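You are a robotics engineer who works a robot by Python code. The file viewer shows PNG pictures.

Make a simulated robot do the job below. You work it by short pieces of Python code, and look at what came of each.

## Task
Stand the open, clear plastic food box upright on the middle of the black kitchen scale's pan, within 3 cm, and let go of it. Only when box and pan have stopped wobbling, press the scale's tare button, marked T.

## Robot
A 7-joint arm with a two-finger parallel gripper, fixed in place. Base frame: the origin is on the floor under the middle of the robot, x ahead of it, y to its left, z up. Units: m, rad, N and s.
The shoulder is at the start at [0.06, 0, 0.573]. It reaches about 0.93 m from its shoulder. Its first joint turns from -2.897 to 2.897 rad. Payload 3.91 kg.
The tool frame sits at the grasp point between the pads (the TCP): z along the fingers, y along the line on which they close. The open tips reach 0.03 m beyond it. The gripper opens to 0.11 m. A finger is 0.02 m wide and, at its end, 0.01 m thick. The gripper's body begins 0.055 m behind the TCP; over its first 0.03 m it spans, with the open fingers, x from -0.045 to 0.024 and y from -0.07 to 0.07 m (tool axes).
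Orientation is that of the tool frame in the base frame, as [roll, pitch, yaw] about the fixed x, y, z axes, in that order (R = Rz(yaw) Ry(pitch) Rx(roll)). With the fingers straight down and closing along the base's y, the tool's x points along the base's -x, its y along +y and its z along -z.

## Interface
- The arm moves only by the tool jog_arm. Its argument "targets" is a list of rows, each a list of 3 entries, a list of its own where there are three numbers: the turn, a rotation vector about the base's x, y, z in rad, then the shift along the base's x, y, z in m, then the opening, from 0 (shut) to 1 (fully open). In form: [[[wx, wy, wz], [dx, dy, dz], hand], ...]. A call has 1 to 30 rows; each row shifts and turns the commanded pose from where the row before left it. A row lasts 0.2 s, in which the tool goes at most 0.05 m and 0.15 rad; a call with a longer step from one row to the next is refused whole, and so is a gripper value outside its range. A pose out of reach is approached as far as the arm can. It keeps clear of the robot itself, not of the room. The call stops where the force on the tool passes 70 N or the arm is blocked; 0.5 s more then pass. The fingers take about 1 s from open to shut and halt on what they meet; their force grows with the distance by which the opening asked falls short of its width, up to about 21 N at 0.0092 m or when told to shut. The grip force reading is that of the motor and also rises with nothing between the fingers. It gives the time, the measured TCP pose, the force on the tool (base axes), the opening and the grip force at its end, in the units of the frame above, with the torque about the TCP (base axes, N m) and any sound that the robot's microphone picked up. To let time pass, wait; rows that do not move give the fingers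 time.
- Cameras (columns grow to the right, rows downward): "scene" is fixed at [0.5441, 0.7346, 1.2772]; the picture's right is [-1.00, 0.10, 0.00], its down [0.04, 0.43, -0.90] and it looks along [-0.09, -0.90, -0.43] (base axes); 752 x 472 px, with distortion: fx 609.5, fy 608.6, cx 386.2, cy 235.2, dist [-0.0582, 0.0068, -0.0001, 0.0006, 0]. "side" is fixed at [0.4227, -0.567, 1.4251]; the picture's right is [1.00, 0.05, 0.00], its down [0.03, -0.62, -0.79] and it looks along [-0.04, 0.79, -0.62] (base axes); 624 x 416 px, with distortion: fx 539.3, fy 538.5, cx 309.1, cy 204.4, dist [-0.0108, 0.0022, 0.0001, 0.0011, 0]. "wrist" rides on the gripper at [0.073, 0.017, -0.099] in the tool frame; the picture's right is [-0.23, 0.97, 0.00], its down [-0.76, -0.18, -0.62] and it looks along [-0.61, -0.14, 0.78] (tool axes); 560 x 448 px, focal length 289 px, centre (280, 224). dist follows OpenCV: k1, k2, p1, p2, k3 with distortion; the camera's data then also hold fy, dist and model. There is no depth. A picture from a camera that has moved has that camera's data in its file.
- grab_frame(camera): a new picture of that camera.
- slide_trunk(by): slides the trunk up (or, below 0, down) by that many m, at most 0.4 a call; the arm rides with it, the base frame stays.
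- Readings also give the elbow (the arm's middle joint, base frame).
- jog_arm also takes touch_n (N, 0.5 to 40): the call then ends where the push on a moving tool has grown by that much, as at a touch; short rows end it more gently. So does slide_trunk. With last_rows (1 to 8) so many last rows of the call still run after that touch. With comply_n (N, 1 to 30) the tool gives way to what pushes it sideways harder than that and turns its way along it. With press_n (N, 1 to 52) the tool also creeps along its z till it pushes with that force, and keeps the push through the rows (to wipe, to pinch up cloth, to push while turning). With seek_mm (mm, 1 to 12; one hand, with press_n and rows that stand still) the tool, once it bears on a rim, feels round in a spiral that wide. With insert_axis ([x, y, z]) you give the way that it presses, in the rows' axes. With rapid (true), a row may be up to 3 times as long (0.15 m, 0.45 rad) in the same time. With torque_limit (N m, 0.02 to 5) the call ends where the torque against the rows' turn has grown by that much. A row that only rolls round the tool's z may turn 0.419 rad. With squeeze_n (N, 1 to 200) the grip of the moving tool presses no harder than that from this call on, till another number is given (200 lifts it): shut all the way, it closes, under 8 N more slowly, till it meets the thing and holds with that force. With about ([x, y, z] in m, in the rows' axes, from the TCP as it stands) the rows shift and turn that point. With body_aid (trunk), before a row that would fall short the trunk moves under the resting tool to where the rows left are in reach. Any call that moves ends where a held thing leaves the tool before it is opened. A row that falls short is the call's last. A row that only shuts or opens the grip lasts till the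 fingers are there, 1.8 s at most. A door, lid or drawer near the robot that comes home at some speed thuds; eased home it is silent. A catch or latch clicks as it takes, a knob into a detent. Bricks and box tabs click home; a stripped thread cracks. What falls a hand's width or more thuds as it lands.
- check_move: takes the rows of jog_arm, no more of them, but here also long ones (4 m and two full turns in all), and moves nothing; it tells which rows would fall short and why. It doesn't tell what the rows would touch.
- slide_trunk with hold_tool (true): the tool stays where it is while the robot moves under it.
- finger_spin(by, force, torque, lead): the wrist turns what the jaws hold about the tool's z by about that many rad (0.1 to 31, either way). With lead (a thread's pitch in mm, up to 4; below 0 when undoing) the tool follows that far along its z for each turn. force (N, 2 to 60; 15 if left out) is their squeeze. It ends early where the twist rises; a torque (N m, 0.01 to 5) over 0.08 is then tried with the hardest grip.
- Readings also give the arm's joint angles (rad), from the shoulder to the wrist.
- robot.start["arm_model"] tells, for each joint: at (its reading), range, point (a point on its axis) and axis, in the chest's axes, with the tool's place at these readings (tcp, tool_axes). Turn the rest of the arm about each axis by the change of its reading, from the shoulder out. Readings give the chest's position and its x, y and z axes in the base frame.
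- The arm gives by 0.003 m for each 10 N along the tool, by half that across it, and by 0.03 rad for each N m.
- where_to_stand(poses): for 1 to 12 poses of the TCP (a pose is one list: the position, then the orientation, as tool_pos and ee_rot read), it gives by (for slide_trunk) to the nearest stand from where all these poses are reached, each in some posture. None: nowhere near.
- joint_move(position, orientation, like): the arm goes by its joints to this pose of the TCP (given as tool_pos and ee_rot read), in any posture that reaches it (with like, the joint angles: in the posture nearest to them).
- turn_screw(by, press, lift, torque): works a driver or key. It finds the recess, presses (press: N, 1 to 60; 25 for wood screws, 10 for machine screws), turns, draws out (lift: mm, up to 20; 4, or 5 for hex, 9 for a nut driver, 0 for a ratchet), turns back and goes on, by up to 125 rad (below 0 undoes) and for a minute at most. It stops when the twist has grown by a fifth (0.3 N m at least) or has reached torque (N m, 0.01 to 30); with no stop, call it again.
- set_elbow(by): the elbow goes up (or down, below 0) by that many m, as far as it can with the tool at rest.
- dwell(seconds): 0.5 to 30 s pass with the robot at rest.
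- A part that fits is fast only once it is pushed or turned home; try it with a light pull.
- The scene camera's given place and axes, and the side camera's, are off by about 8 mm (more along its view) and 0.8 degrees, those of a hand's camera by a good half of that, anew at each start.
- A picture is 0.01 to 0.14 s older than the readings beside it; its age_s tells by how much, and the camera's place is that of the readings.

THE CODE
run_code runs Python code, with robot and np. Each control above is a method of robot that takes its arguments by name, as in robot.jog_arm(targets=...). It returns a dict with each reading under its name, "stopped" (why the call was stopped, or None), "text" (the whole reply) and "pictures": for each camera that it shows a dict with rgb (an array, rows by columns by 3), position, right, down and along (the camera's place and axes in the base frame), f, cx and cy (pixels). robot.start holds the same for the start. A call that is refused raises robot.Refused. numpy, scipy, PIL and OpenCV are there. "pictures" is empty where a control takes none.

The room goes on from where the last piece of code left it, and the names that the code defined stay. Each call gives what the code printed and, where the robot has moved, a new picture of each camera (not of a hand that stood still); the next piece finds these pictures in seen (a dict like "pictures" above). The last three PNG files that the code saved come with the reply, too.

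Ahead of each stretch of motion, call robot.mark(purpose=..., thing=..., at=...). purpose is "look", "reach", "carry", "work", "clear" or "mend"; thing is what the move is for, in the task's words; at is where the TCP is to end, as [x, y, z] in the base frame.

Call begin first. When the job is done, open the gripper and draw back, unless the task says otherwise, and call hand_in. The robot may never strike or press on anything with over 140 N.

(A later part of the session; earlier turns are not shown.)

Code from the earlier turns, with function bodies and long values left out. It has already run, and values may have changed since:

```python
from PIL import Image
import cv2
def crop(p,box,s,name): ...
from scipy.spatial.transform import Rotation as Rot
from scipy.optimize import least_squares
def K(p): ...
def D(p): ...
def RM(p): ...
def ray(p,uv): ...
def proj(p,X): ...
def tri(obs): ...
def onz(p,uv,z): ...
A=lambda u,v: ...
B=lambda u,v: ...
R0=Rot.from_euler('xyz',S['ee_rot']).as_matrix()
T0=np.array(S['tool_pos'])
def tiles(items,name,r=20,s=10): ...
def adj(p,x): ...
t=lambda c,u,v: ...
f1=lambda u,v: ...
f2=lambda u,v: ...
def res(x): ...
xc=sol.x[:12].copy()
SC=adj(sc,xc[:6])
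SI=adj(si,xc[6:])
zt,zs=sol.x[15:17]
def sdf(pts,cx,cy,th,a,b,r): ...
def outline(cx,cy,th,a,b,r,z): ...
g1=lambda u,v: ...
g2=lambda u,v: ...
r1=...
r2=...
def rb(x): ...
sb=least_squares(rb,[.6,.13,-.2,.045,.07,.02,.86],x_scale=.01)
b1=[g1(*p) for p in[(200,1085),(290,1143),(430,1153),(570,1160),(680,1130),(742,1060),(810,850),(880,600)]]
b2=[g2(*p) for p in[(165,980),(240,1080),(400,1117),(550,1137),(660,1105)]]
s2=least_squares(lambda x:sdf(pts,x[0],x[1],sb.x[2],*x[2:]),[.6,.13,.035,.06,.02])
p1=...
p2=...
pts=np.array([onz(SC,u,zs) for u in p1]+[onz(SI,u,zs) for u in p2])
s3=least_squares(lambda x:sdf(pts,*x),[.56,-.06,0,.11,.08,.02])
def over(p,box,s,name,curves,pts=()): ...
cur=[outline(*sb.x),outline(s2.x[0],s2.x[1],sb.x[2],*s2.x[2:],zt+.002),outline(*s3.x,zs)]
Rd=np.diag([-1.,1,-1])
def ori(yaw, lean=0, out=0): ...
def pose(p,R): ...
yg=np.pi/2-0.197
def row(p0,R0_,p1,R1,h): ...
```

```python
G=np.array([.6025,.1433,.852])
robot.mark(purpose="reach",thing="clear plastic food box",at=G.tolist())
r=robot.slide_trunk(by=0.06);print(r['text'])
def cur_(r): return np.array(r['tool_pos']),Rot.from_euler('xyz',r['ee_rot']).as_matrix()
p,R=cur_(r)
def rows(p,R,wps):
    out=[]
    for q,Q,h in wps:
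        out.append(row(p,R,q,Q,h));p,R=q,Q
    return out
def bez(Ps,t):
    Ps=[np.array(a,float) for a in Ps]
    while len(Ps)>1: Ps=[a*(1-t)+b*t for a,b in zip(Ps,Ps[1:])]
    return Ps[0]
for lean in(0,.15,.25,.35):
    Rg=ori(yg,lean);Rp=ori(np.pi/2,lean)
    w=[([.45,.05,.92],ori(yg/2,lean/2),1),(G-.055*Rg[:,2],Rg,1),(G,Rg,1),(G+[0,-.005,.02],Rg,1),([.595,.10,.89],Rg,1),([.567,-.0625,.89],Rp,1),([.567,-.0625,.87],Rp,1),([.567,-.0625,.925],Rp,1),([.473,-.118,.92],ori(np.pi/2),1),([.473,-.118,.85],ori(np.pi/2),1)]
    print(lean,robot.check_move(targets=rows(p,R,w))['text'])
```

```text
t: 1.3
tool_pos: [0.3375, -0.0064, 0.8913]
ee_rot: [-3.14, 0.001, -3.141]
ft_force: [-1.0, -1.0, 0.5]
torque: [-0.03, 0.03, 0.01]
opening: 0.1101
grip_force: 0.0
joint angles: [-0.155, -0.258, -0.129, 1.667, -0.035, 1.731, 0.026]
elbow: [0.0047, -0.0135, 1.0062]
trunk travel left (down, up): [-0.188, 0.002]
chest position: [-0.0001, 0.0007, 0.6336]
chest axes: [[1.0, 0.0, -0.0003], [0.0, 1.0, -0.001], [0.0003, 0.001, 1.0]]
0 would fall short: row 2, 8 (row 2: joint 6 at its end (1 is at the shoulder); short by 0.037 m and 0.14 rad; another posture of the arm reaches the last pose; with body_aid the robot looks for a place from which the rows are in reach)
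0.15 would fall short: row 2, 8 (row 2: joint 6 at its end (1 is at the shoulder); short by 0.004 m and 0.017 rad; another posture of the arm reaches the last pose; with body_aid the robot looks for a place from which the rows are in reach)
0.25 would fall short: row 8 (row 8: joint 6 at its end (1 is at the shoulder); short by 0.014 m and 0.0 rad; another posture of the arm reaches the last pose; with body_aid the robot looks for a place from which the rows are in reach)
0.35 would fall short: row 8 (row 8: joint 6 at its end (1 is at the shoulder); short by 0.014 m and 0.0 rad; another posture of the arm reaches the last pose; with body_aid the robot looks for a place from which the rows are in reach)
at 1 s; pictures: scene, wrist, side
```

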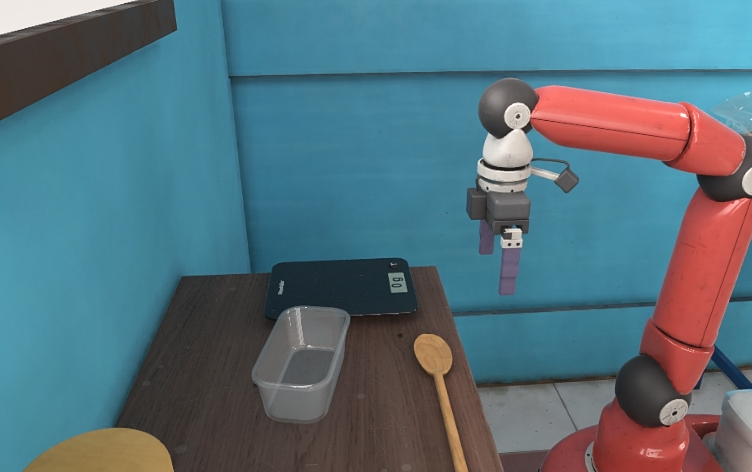

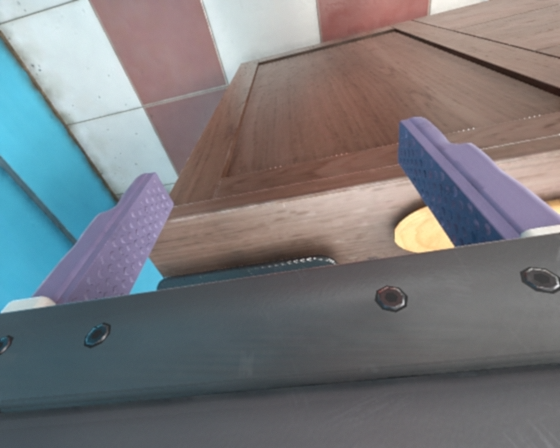

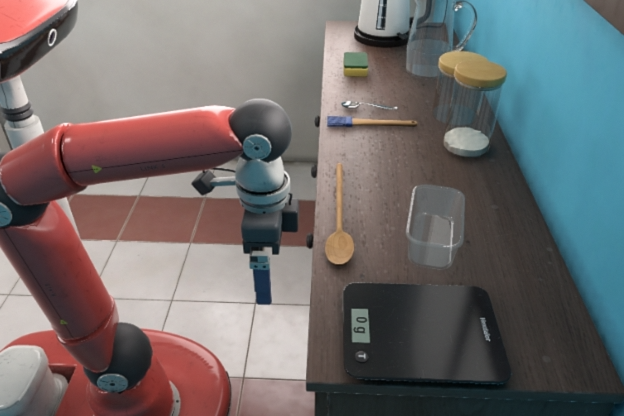

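```python
lean=.25;Rg=ori(yg,lean);Rp=ori(np.pi/2,lean)
pre=G-.056*Rg[:,2]
N=14;W=[]
ts=np.cumsum([.5,.9]+[1]*(N-5)+[.9,.7,.4]);ts/=ts[-1]
for t_ in ts:
    s=min(1,t_/.96)
    W.append((bez([p,p+[.07,.03,.035],pre+[-.04,-.035,.012],pre],t_),ori(yg*s,lean*s),1))
rw=rows(p,R,W)
for (q,Q,h),x in zip(W,rw):
    tips=np.array([q+Q@[a,b,.03] for a in(-.01,.01) for b in(-.065,-.055,.055,.065)])
    print(q,round(np.linalg.norm(x[0]),3),round(np.linalg.norm(x[1]),3),'tipz',tips[:,2].min().round(3),'sd',sdf(tips,*sb.x[:6]).min().round(3),'d',np.linalg.norm(q-.205*Q[:,2]-[.06,0,.634]).round(3))
print(robot.check_move(targets=rw)['text'])
w=W+[(G,Rg,1),(G+[0,-.005,.02],Rg,1),([.595,.10,.895],Rg,1),([.565,-.0625,.895],Rp,1),([.565,-.0625,.87],Rp,1),([.564,-.066,.895],ori(np.pi/2,.2,.03),1),([.56,-.07,.92],ori(np.pi/2,.15,.1),1),([.473,-.118,.92],ori(np.pi/2),1),([.473,-.118,.85],ori(np.pi/2),1)]
print(ori(np.pi/2,.15,.1)[:,2],robot.check_move(targets=rows(p,R,w))['text'])
```

```text
[ 0.3464 -0.0026  0.8953] 0.058 0.01 tipz 0.865 sd 0.196 d 0.546
[0.3641 0.0052 0.9016] 0.106 0.02 tipz 0.871 sd 0.184 d 0.559
[0.386  0.0151 0.9071] 0.117 0.025 tipz 0.877 sd 0.166 d 0.573
[0.4096 0.026  0.9112] 0.117 0.026 tipz 0.881 sd 0.148 d 0.588
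[0.4344 0.0376 0.914 ] 0.117 0.028 tipz 0.883 sd 0.115 d 0.603
[0.4597 0.0498 0.9158] 0.117 0.028 tipz 0.885 sd 0.081 d 0.618
[0.4849 0.0623 0.9165] 0.117 0.028 tipz 0.885 sd 0.049 d 0.634
[0.5094 0.0748 0.9163] 0.117 0.028 tipz 0.885 sd 0.02 d 0.649
[0.5326 0.0872 0.9153] 0.117 0.026 tipz 0.884 sd -0.004 d 0.664
[0.5538 0.0991 0.9137] 0.117 0.024 tipz 0.882 sd -0.027 d 0.679
[0.5725 0.1103 0.9116] 0.117 0.022 tipz 0.88 sd -0.014 d 0.692
[0.5866 0.1196 0.9093] 0.106 0.017 tipz 0.878 sd -0.001 d 0.703
[0.5956 0.1262 0.9074] 0.071 0.011 tipz 0.876 sd 0.006 d 0.711
[0.5998 0.1297 0.9063] 0.0 0.006 tipz 0.875 sd 0.01 d 0.713
every row is in reach
[ 0.0987  0.1494 -0.9838] every row is in reach
at 1 s; pictures: scene, wrist, side
```

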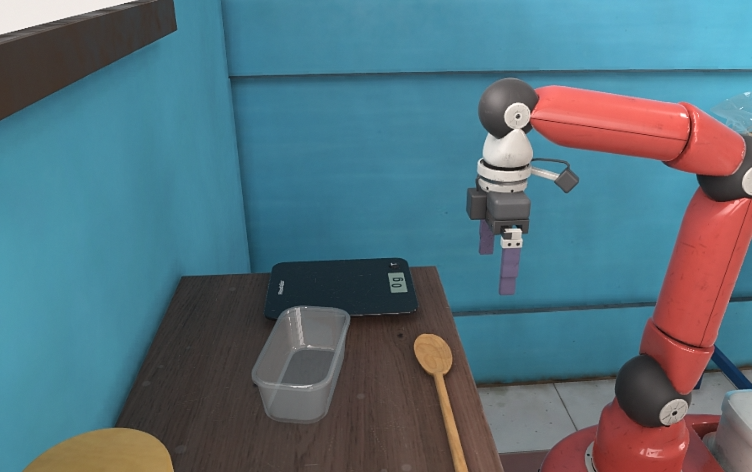

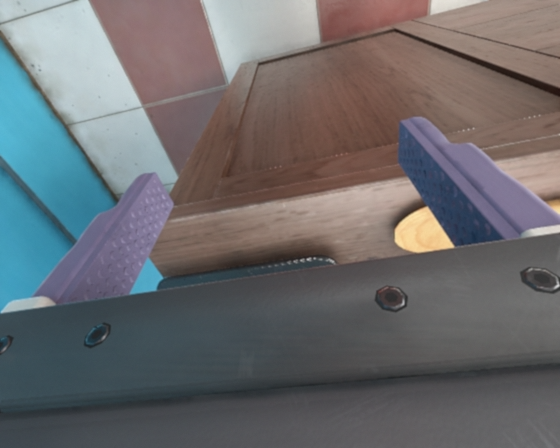

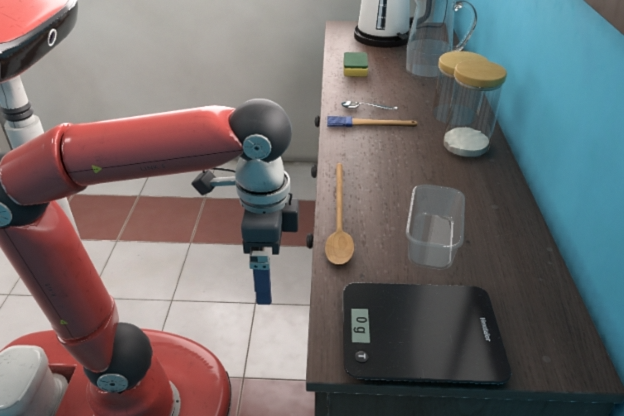

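```python
robot.mark(purpose="reach",thing="clear plastic food box",at=G.tolist())
r=robot.jog_arm(targets=rw);print(r['text'])
p,R=cur_(r);print(p-pre,Rot.from_matrix(R@Rg.T).as_rotvec())
def pics(): 
    return {c:robot.grab_frame(camera=c)['pictures'][c] for c in('scene','side','wrist')}
def tipsq(p,R,o): return [np.array([p+R@[a,s*b,.03] for a,b in[(-.009,o/2),(.009,o/2),(.009,o/2+.008),(-.009,o/2+.008)]]) for s in(-1,1)]
Q=r['pictures'];Q1=Q
tq=tipsq(p,R,r['opening'])
over(adj(Q['scene'],xc[:6]),(220,250,400,430),5,'a.png',cur+tq);over(adj(Q['side'],xc[6:]),(370,140,510,290),6,'b.png',cur+tq);over(Q['wrist'],(0,0,560,448),2,'c.png',cur[:2]+tq)
```

```text
t: 5.1
tool_pos: [0.5986, 0.1295, 0.9073]
ee_rot: [3.138, 0.248, -1.771]
ft_force: [-0.8, 0.1, 0.0]
torque: [-0.01, 0.0, -0.04]
opening: 0.1101
grip_force: 0.0
joint angles: [-0.148, 0.576, -0.007, 0.553, 0.255, 1.916, -1.129]
elbow: [0.293, 0.0353, 0.927]
joints allow a turn about the tool's z of: [4.189, -1.92]
trunk travel left (down, up): [-0.188, 0.002]
chest position: [0.002, 0.0011, 0.6324]
chest axes: [[1.0, 0.0, -0.0026], [0.0, 1.0, -0.0016], [0.0026, 0.0016, 1.0]]
[-0.0012 -0.0002  0.001 ] [-0.0013  0.0038 -0.0023]
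Traceback (most recent call last):
  File "code10", line 10, in <module>
    over(adj(Q['scene'],xc[:6]),(220,250,400,430),5,'a.png',cur+tq);over(adj(Q['side'],xc[6:]),(370,140,510,290),6,'b.png',cur+tq);over(Q['wrist'],(0,0,560,448),2,'c.png',cur[:2]+tq)
             ~^^^^^^^^^
KeyError: 'scene'
at 5 s; pictures: scene, wrist, side
```

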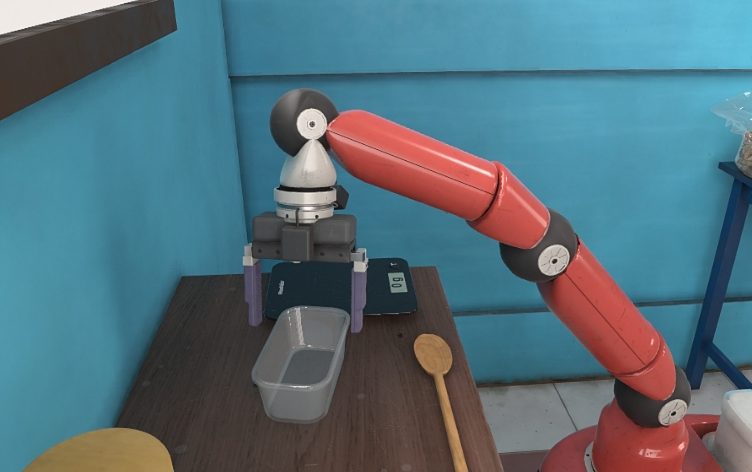

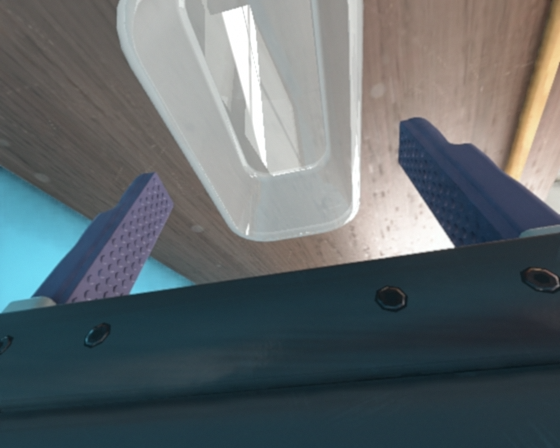

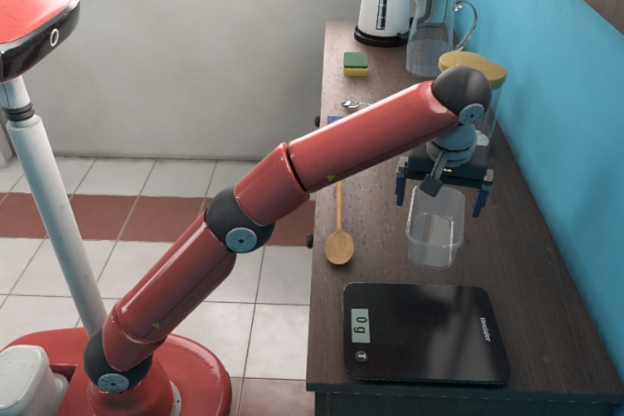

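```python
Q=Q1=dict(seen)
over(adj(Q['scene'],xc[:6]),(220,250,400,430),5,'a.png',cur+tq);over(adj(Q['side'],xc[6:]),(370,140,510,290),6,'b.png',cur+tq);over(Q['wrist'],(0,0,560,448),2,'c.png',cur[:2]+tq)
```

```text
at 5 s; pictures: a.png, b.png, c.png
```

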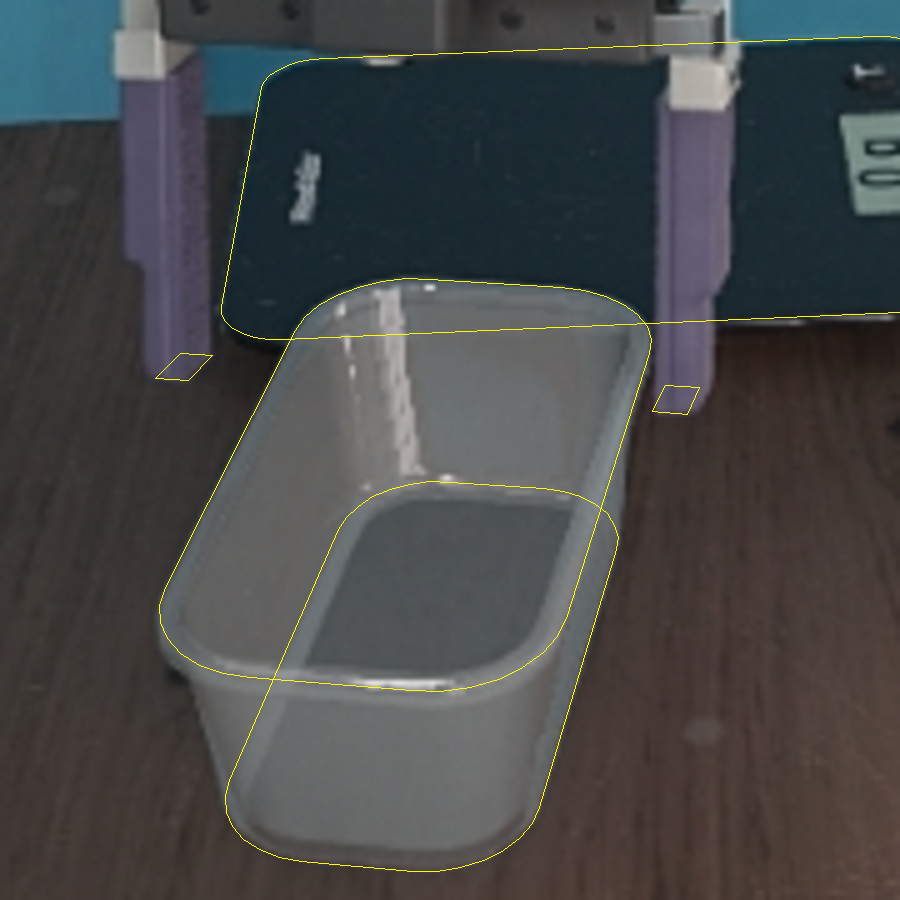

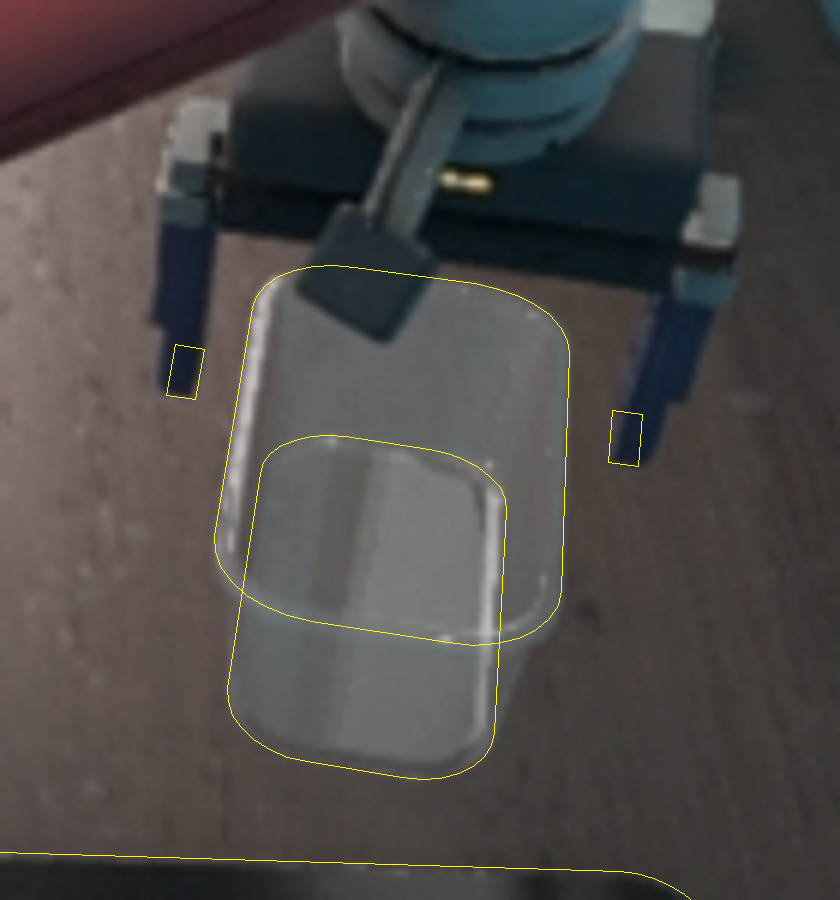

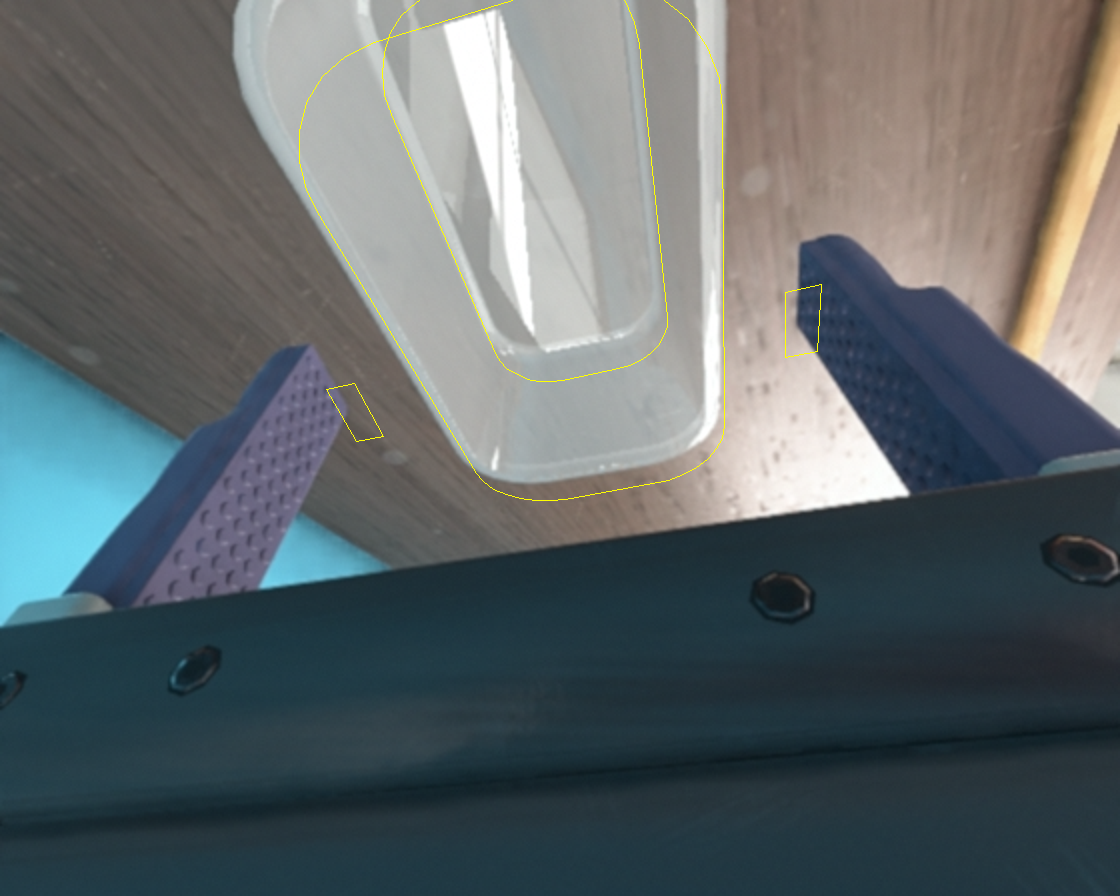

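```python
robot.mark(purpose="reach",thing="clear plastic food box",at=G.tolist())
W=[(p+(G-p)*s,Rg,1) for s in(.15,.42,.70,.92,1)]
rw=rows(p,R,W)+[[[0,0,0],[0,0,0],0]]
r=robot.jog_arm(targets=rw,squeeze_n=9);print(r['text'])
p,R=cur_(r);print(p-G,Rot.from_matrix(R@Rg.T).as_rotvec())
```

```text
t: 8.0
tool_pos: [0.6039, 0.143, 0.8522]
ee_rot: [-3.14, 0.252, -1.77]
ft_force: [0.4, 0.3, 2.1]
torque: [0.1, 0.0, -0.02]
opening: 0.09
grip_force: 7.8
joint angles: [-0.173, 0.482, -0.003, 0.89, 0.237, 1.67, -1.166]
elbow: [0.2656, 0.0331, 0.9464]
joints allow a turn about the tool's z of: [4.363, -1.92]
trunk travel left (down, up): [-0.188, 0.002]
chest position: [0.0019, 0.0011, 0.6324]
chest axes: [[1.0, 0.0, -0.0025], [0.0, 1.0, -0.0016], [0.0025, 0.0016, 1.0]]
[ 0.0014 -0.0003  0.0002] [ 0.0017 -0.0019 -0.0026]
at 8 s; pictures: scene, wrist, side
```

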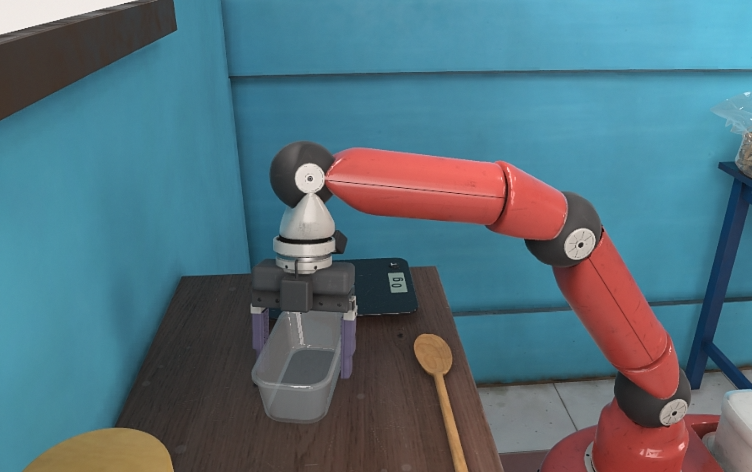

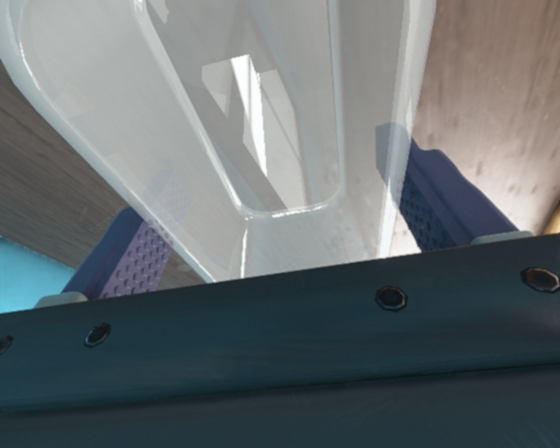

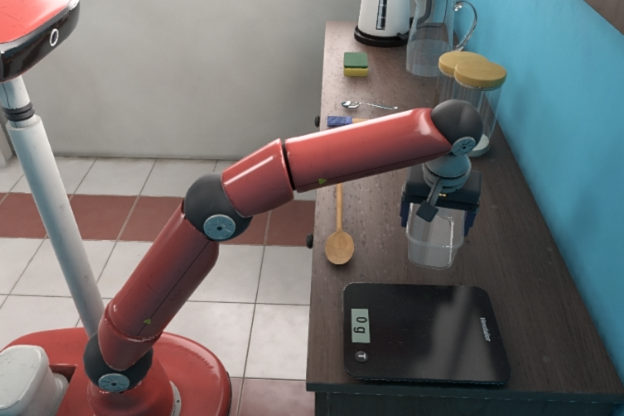

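```python
Qg=dict(seen);pg,Rgm=p.copy(),R.copy()
PL=np.array([.566,-.0628,pg[2]+zs-zt])
e=PL+[0,0,.011]
pts_=[p+[0,0,.006],p+[-.001,-.002,.018],p+[-.002,-.009,.031],p+[-.005,-.024,.040],p+[-.009,-.047,.044],p+[-.014,-.075,.045],p+[-.02,-.105,.045],p+[-.025,-.135,.044],p+[-.03,-.162,.043],e+[.004,.022,.012],e+[.0015,.008,.008],e+[0,.002,.004],e]
fr=[0,0,.04,.12,.23,.36,.51,.66,.79,.9,.97,1,1]
W=[(q,ori(yg+(np.pi/2-yg)*s,lean),0) for q,s in zip(pts_,fr)]
rw=rows(p,R,W);c=robot.check_move(targets=rw)['text'];print(c)
if 'every row' in c:
    robot.mark(purpose="carry",thing="clear plastic food box",at=PL.tolist())
    r=robot.jog_arm(targets=rw);print(r['text'])
    p,R=cur_(r);print(p-e,Rot.from_matrix(R@Rp.T).as_rotvec())
    Q=pics()
    held=[(c_-pg)@Rgm@R.T+p for c_ in cur[:2]]
    over(adj(Q['scene'],xc[:6]),(250,190,430,340),6,'a.png',held+cur[2:]);over(adj(Q['side'],xc[6:]),(330,240,530,400),5,'b.png',held+cur[2:])
```

```text
every row is in reach
t: 11.4
tool_pos: [0.5663, -0.0628, 0.8812]
ee_rot: [3.138, 0.248, -1.57]
ft_force: [-0.3, 0.1, -0.9]
torque: [-0.02, -0.01, -0.02]
opening: 0.09
grip_force: 7.6
joint angles: [0.222, 0.436, 0.002, 0.871, 0.253, 1.88, -1.723]
elbow: [0.2474, -0.0442, 0.9549]
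joints allow a turn about the tool's z of: [4.887, -1.396]
trunk travel left (down, up): [-0.188, 0.002]
chest position: [0.002, 0.0003, 0.6333]
chest axes: [[1.0, 0.0, -0.0025], [0.0, 1.0, -0.0005], [0.0025, 0.0005, 1.0]]
[0.0003 0.     0.    ] [-0.002   0.0035  0.0017]
at 11 s; pictures: scene, wrist, side, a.png, b.png
```

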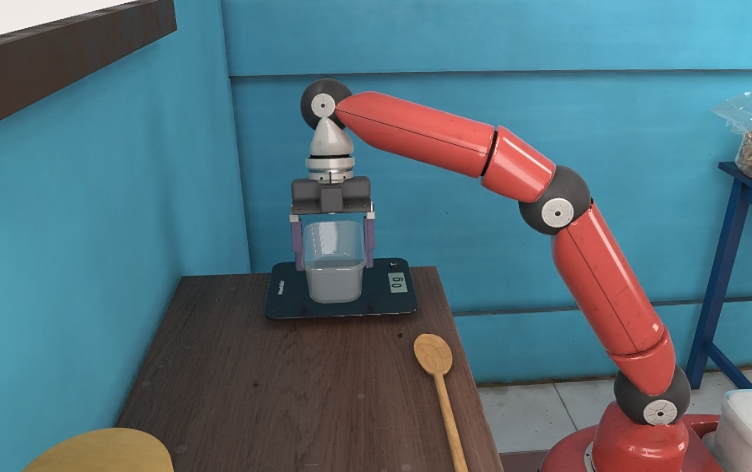

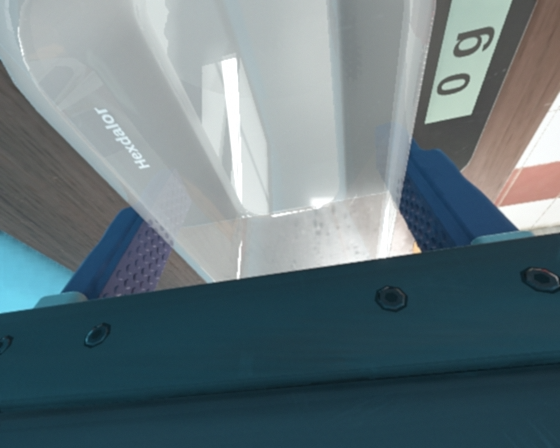

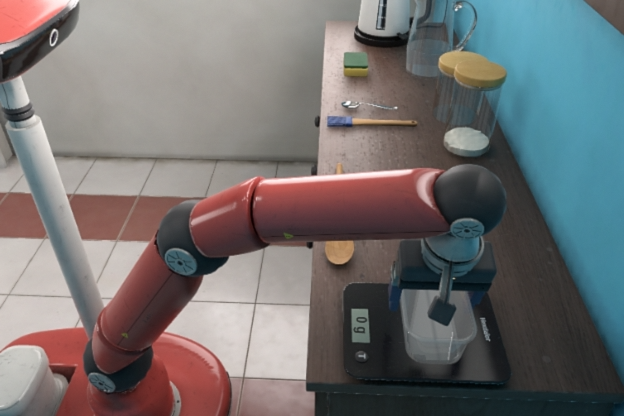

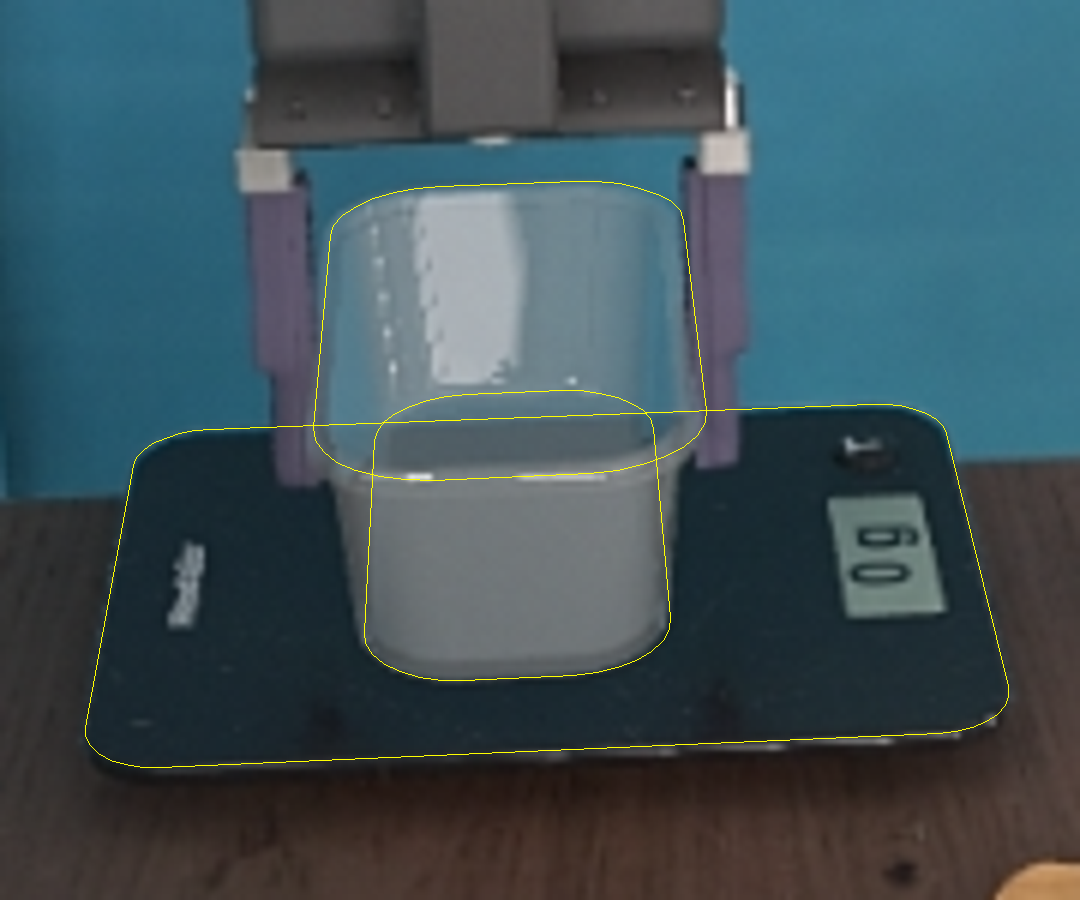

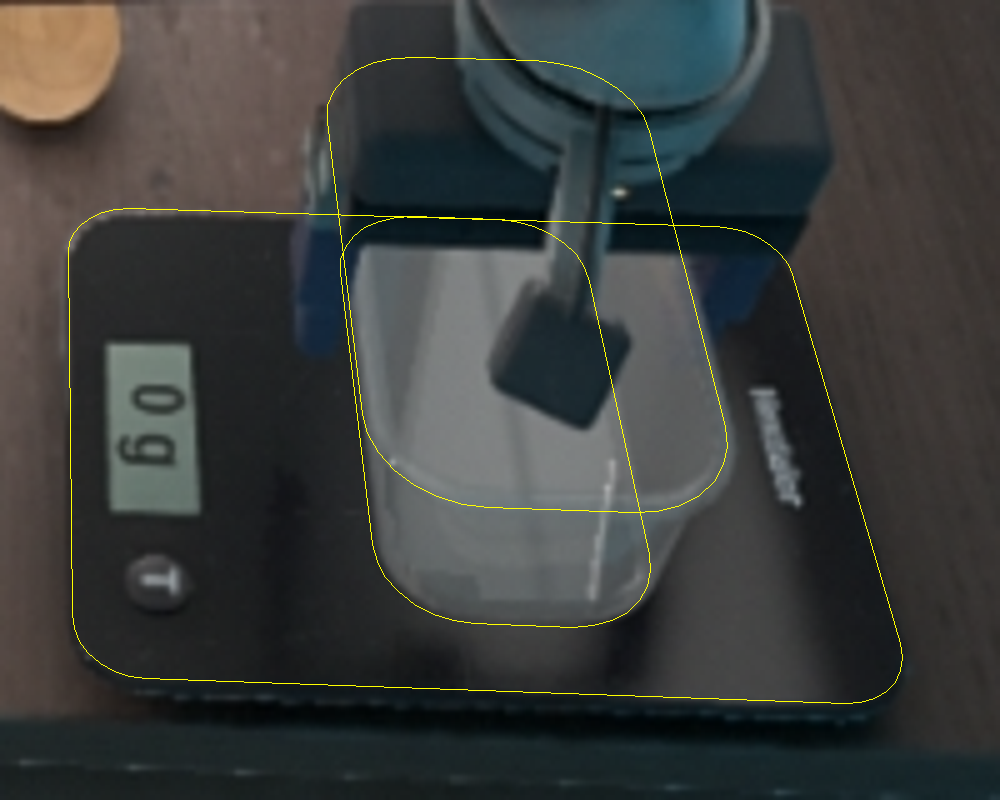

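```python
robot.mark(purpose="carry",thing="clear plastic food box",at=PL.tolist())
rw=[[[0,0,0],[dx,0,-d],0] for dx,d in[(-.001,.004),(-.0005,.003),(0,.002),(0,.0015),(0,.001),(0,.001),(0,.001)]]
r=robot.jog_arm(targets=rw,touch_n=2);print(r['text'])
p,R=cur_(r);print(p-PL)
```

```text
t: 13.3
tool_pos: [0.5651, -0.0627, 0.8699]
ee_rot: [3.14, 0.248, -1.57]
ft_force: [0.3, -0.1, -0.8]
torque: [-0.01, 0.02, -0.01]
opening: 0.09
grip_force: 8.3
joint angles: [0.223, 0.415, 0.003, 0.939, 0.25, 1.834, -1.735]
elbow: [0.2409, -0.0397, 0.9594]
joints allow a turn about the tool's z of: [5.061, -1.396]
trunk travel left (down, up): [-0.187, 0.003]
chest position: [0.0019, 0.0003, 0.6332]
chest axes: [[1.0, 0.0, -0.0024], [0.0, 1.0, -0.0005], [0.0024, 0.0005, 1.0]]
stopped in row 7: the force on the tool changed by as much as was asked; the commanded pose now lies on the row's line, as far along as the tool got
[-0.0009  0.0001 -0.0003]
at 13 s; pictures: scene, wrist, side
```

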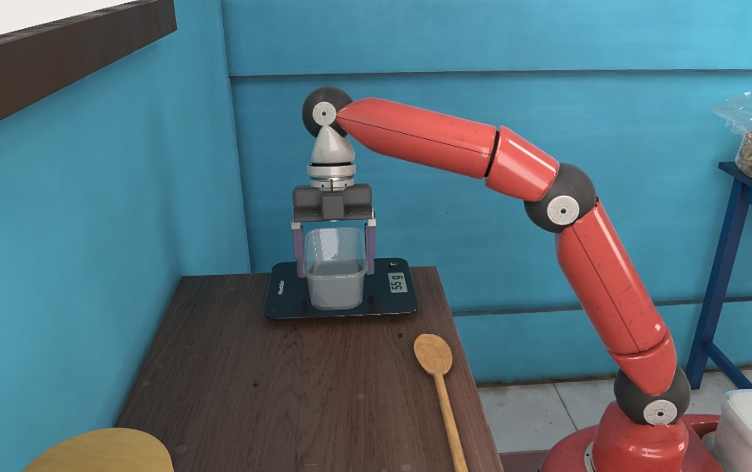

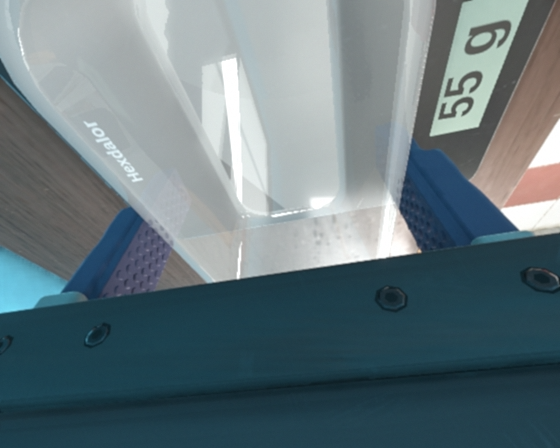

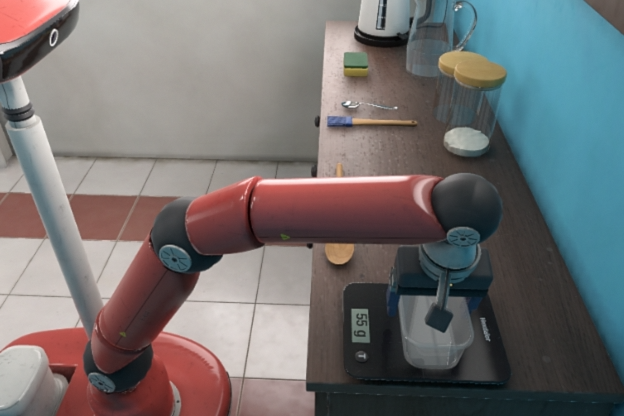

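```python
BT=np.array([.4728,-.1178,.8206])
bc=(np.array([*sb.x[:2],sb.x[6]])-pg)@Rgm@R.T+p;print(bc)
y9=np.pi/2
W=[(p,Rp,1),
(p+[0,-.001,.008],Rp,1),
(p+[-.0005,-.003,.022],ori(y9,.22,.02),1),
(p+[-.002,-.006,.037],ori(y9,.18,.06),1),
(p+[-.005,-.010,.050],ori(y9,.14,.10),1),
([.549,-.079,.928],ori(y9,.11,.11),1),
([.532,-.088,.931],ori(y9,.08,.09),.8),
([.513,-.098,.931],ori(y9,.055,.06),.6),
([.496,-.106,.929],ori(y9,.035,.04),.4),
([.484,-.112,.923],ori(y9,.02,.02),.2),
([.477,-.116,.912],ori(y9,.008,.008),0),
([.474,-.1175,.898],ori(y9),0),
([BT[0],BT[1],.884],ori(y9),0),
([BT[0],BT[1],.873],ori(y9),0),
([BT[0],BT[1],.867],ori(y9),0)]
W=[(np.array(a,float),b,c) for a,b,c in W]
rw=rows(p,Rp,W)
for i,(q,Q_,h) in enumerate(W):
    o=[]
    for hh in(h,W[max(0,i-2)][2]):
        f=np.array([q+Q_@[a,s*(hh*.055+b),z] for a in(-.01,.01) for s in(-1,1) for b in(0,.012) for z in np.linspace(-.05,.03,17)])
        dd=np.hypot(np.maximum(sdf(f,bc[0],bc[1],0,*sb.x[3:6]),0),np.maximum(f[:,2]-bc[2],0));o.append(dd.min().round(4))
    print(q,h,o,np.linalg.norm(q-.205*Q_[:,2]-[.06,0,.634]).round(3))
print(robot.check_move(targets=rw)['text'])
```

```text
[ 0.5635 -0.0627  0.8778]
[ 0.5651 -0.0627  0.8699] 1 [np.float64(0.0081), np.float64(0.0081)] 0.676
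[ 0.5651 -0.0637  0.8779] 1 [np.float64(0.0081), np.float64(0.0081)] 0.681
[ 0.5646 -0.0657  0.8919] 1 [np.float64(0.008), np.float64(0.008)] 0.687
[ 0.5631 -0.0687  0.9069] 1 [np.float64(0.0082), np.float64(0.0082)] 0.691
[ 0.5601 -0.0727  0.9199] 1 [np.float64(0.0113), np.float64(0.0113)] 0.692
[ 0.549 -0.079  0.928] 1 [np.float64(0.0245), np.float64(0.0245)] 0.689
[ 0.532 -0.088  0.931] 0.8 [np.float64(0.0266), np.float64(0.0276)] 0.684
[ 0.513 -0.098  0.931] 0.6 [np.float64(0.0248), np.float64(0.0261)] 0.676
[ 0.496 -0.106  0.929] 0.4 [np.float64(0.0218), np.float64(0.0227)] 0.667
[ 0.484 -0.112  0.923] 0.2 [np.float64(0.0191), np.float64(0.0157)] 0.659
[ 0.477 -0.116  0.912] 0 [np.float64(0.0293), np.float64(0.0084)] 0.648
[ 0.474  -0.1175  0.898 ] 0 [np.float64(0.0322), np.float64(0.0212)] 0.637
[ 0.4728 -0.1178  0.884 ] 0 [np.float64(0.0334), np.float64(0.0334)] 0.626
[ 0.4728 -0.1178  0.873 ] 0 [np.float64(0.0334), np.float64(0.0334)] 0.618
[ 0.4728 -0.1178  0.867 ] 0 [np.float64(0.0334), np.float64(0.0334)] 0.613
every row is in reach
at 13 s; pictures: scene, wrist, side
```

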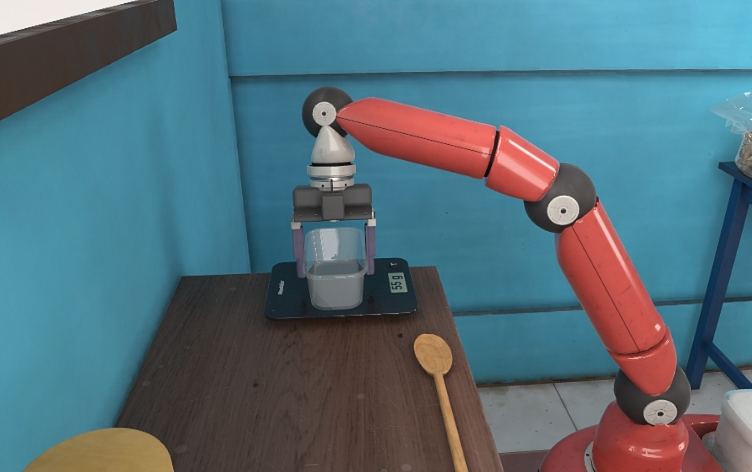

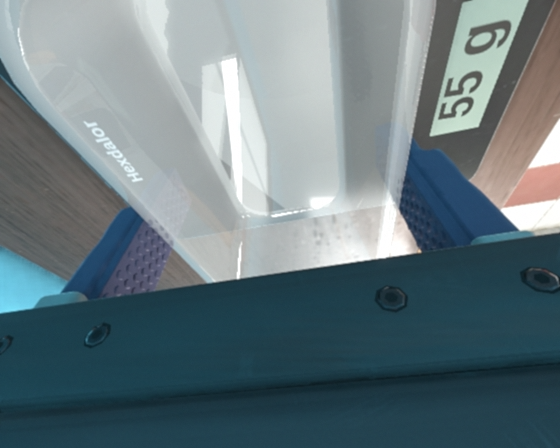

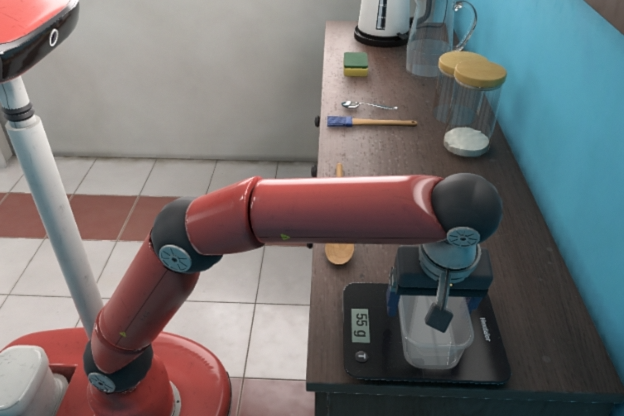

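```python
rw[0]=[[0,0,0],[0,0,0],1.0]
robot.mark(purpose="clear",thing="clear plastic food box",at=W[5][0].tolist())
r=robot.jog_arm(targets=rw[:6]);print(r['text'])
p,R=cur_(r)
if r['stopped'] is None and np.linalg.norm(p-W[5][0])<.005 and r['opening']>.105:
    robot.mark(purpose="reach",thing="scale's tare button, marked T",at=W[-1][0].tolist())
    r2_=[[a,b,h] for (a,b,_),h in zip(rw[6:],[.7,.4,.1,0,0,0,0,0,0])]
    r=robot.jog_arm(targets=r2_,squeeze_n=200);print(r['text'])
    p,R=cur_(r);print(p-W[-1][0])
    Q=pics();Q3=Q
    bx=[outline(bc[0],bc[1],0,*sb.x[3:6],bc[2]),outline(bc[0],bc[1],0,*s2.x[2:],zs+.002)]
    tq=tipsq(p,R,r['opening'])
    over(adj(Q['scene'],xc[:6]),(290,200,430,330),7,'a.png',bx+tq,[BT]);over(adj(Q['side'],xc[6:]),(330,260,490,400),6,'b.png',bx+tq,[BT])
```

```text
t: 15.2
tool_pos: [0.5491, -0.0791, 0.9264]
ee_rot: [-3.032, 0.109, -1.558]
ft_force: [0.2, 0.3, -0.6]
torque: [-0.05, -0.01, -0.01]
opening: 0.1101
grip_force: 0.1
joint angles: [0.206, 0.361, -0.019, 0.834, 0.143, 1.861, -1.756]
elbow: [0.2211, -0.0347, 0.9691]
joints allow a turn about the tool's z of: [4.887, -1.222]
trunk travel left (down, up): [-0.187, 0.003]
chest position: [0.0017, 0.0004, 0.6333]
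chest axes: [[1.0, 0.0, -0.002], [0.0, 1.0, -0.0006], [0.002, 0.0006, 1.0]]
t: 17.4
tool_pos: [0.4708, -0.1169, 0.866]
ee_rot: [-3.14, 0.002, -1.57]
ft_force: [-0.3, -0.5, -0.1]
torque: [-0.02, -0.04, 0.02]
opening: 0.0
grip_force: 15.1
joint angles: [0.237, 0.129, -0.052, 1.339, 0.01, 1.672, -1.862]
elbow: [0.1438, -0.0256, 1.0017]
joints allow a turn about the tool's z of: [4.887, -1.047]
trunk travel left (down, up): [-0.187, 0.003]
chest position: [0.0007, 0.0002, 0.6318]
chest axes: [[1.0, 0.0, -0.0015], [0.0, 1.0, -0.0006], [0.0015, 0.0006, 1.0]]
[-0.002   0.0009 -0.001 ]
at 17 s; pictures: scene, wrist, side, a.png, b.png
```

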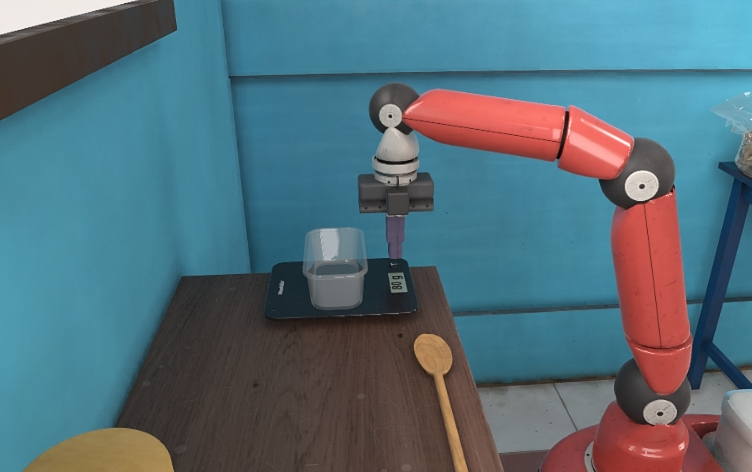

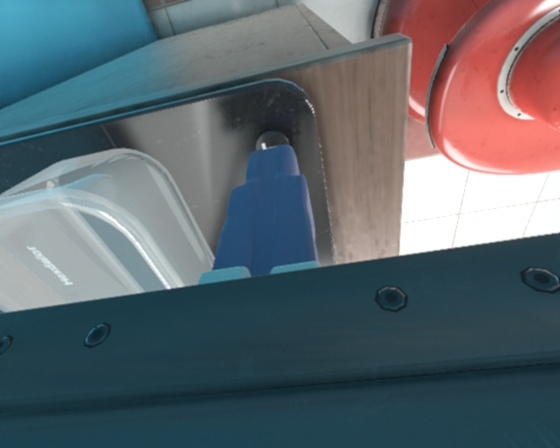

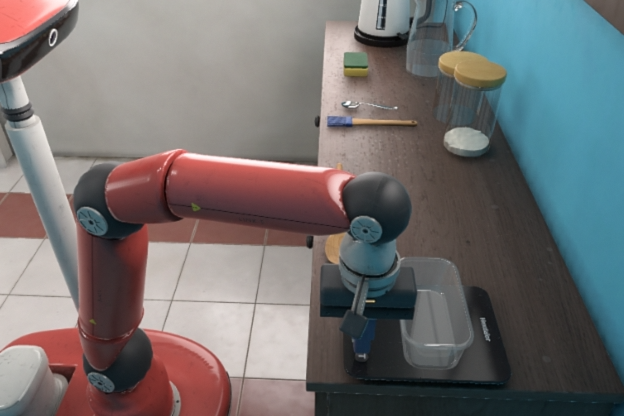

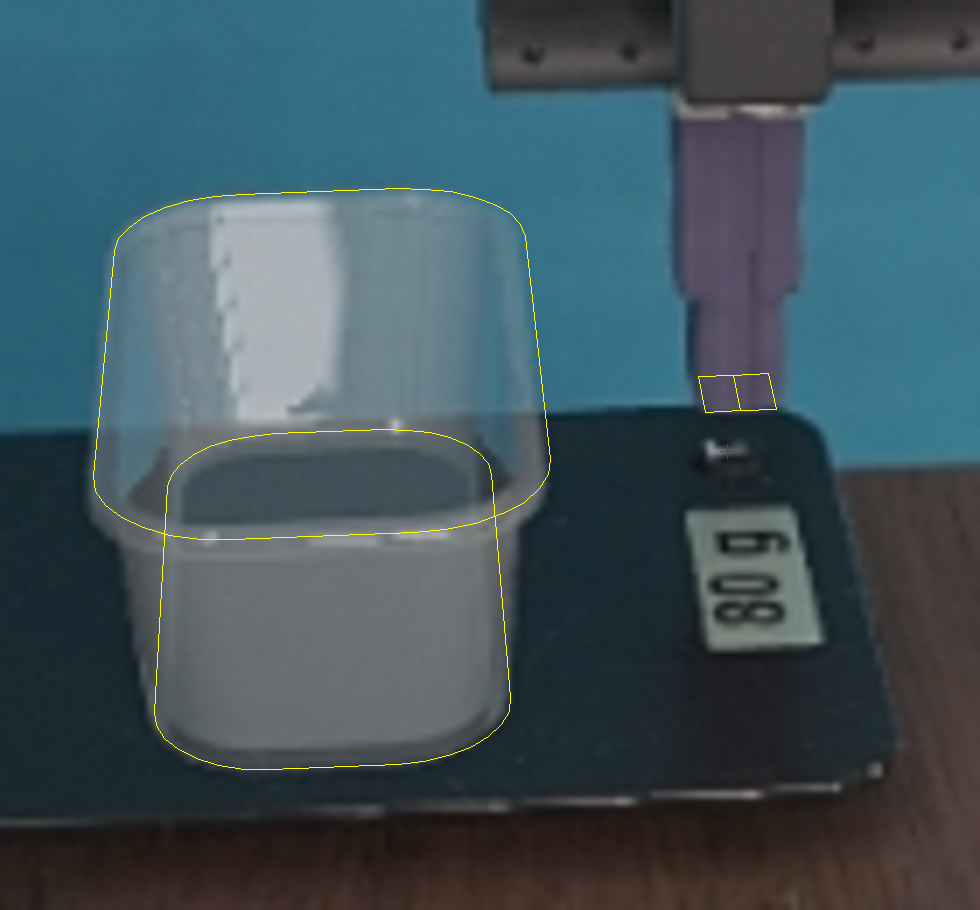

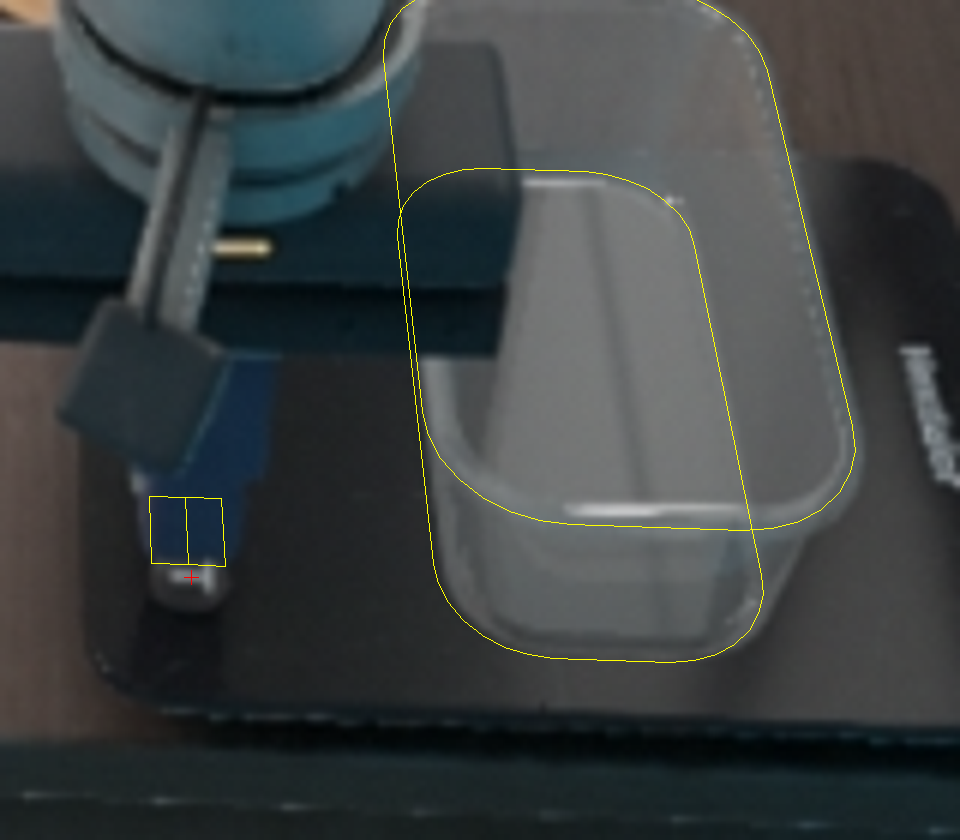

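```python
ims=[Q3['scene']['rgb']]
for i in range(2):
    r=robot.dwell(seconds=0.7);ims.append(robot.grab_frame(camera='scene')['pictures']['scene']['rgb'])
print(r['text'])
cs=[a[215:325,295:425] for a in ims]
for a,b in zip(cs,cs[1:]):
    d=np.abs(cv2.GaussianBlur(a.astype(float),(3,3),0)-cv2.GaussianBlur(b.astype(float),(3,3),0));print(d.mean(),d.max())
im=Image.fromarray(np.hstack(cs));im.resize((im.width*4,im.height*4),Image.BICUBIC).save('a.png')
```

```text
t: 18.8
tool_pos: [0.4708, -0.117, 0.8664]
ee_rot: [-3.14, 0.002, -1.57]
ft_force: [0.0, 0.1, 0.9]
mean force: [0.0, 0.13, 0.13]
torque: [0.02, 0.0, 0.03]
opening: 0.0
grip_force: 15.2
joint angles: [0.239, 0.129, -0.052, 1.337, 0.01, 1.672, -1.862]
elbow: [0.1438, -0.0256, 1.0017]
trunk travel left (down, up): [-0.187, 0.003]
chest position: [0.0007, 0.0001, 0.6318]
chest axes: [[1.0, 0.0, -0.0015], [0.0, 1.0, -0.0005], [0.0015, 0.0005, 1.0]]
0.5114437645687646 13.8125
0.4426937645687646 2.9375
at 19 s; pictures: scene, wrist, side, a.png
```

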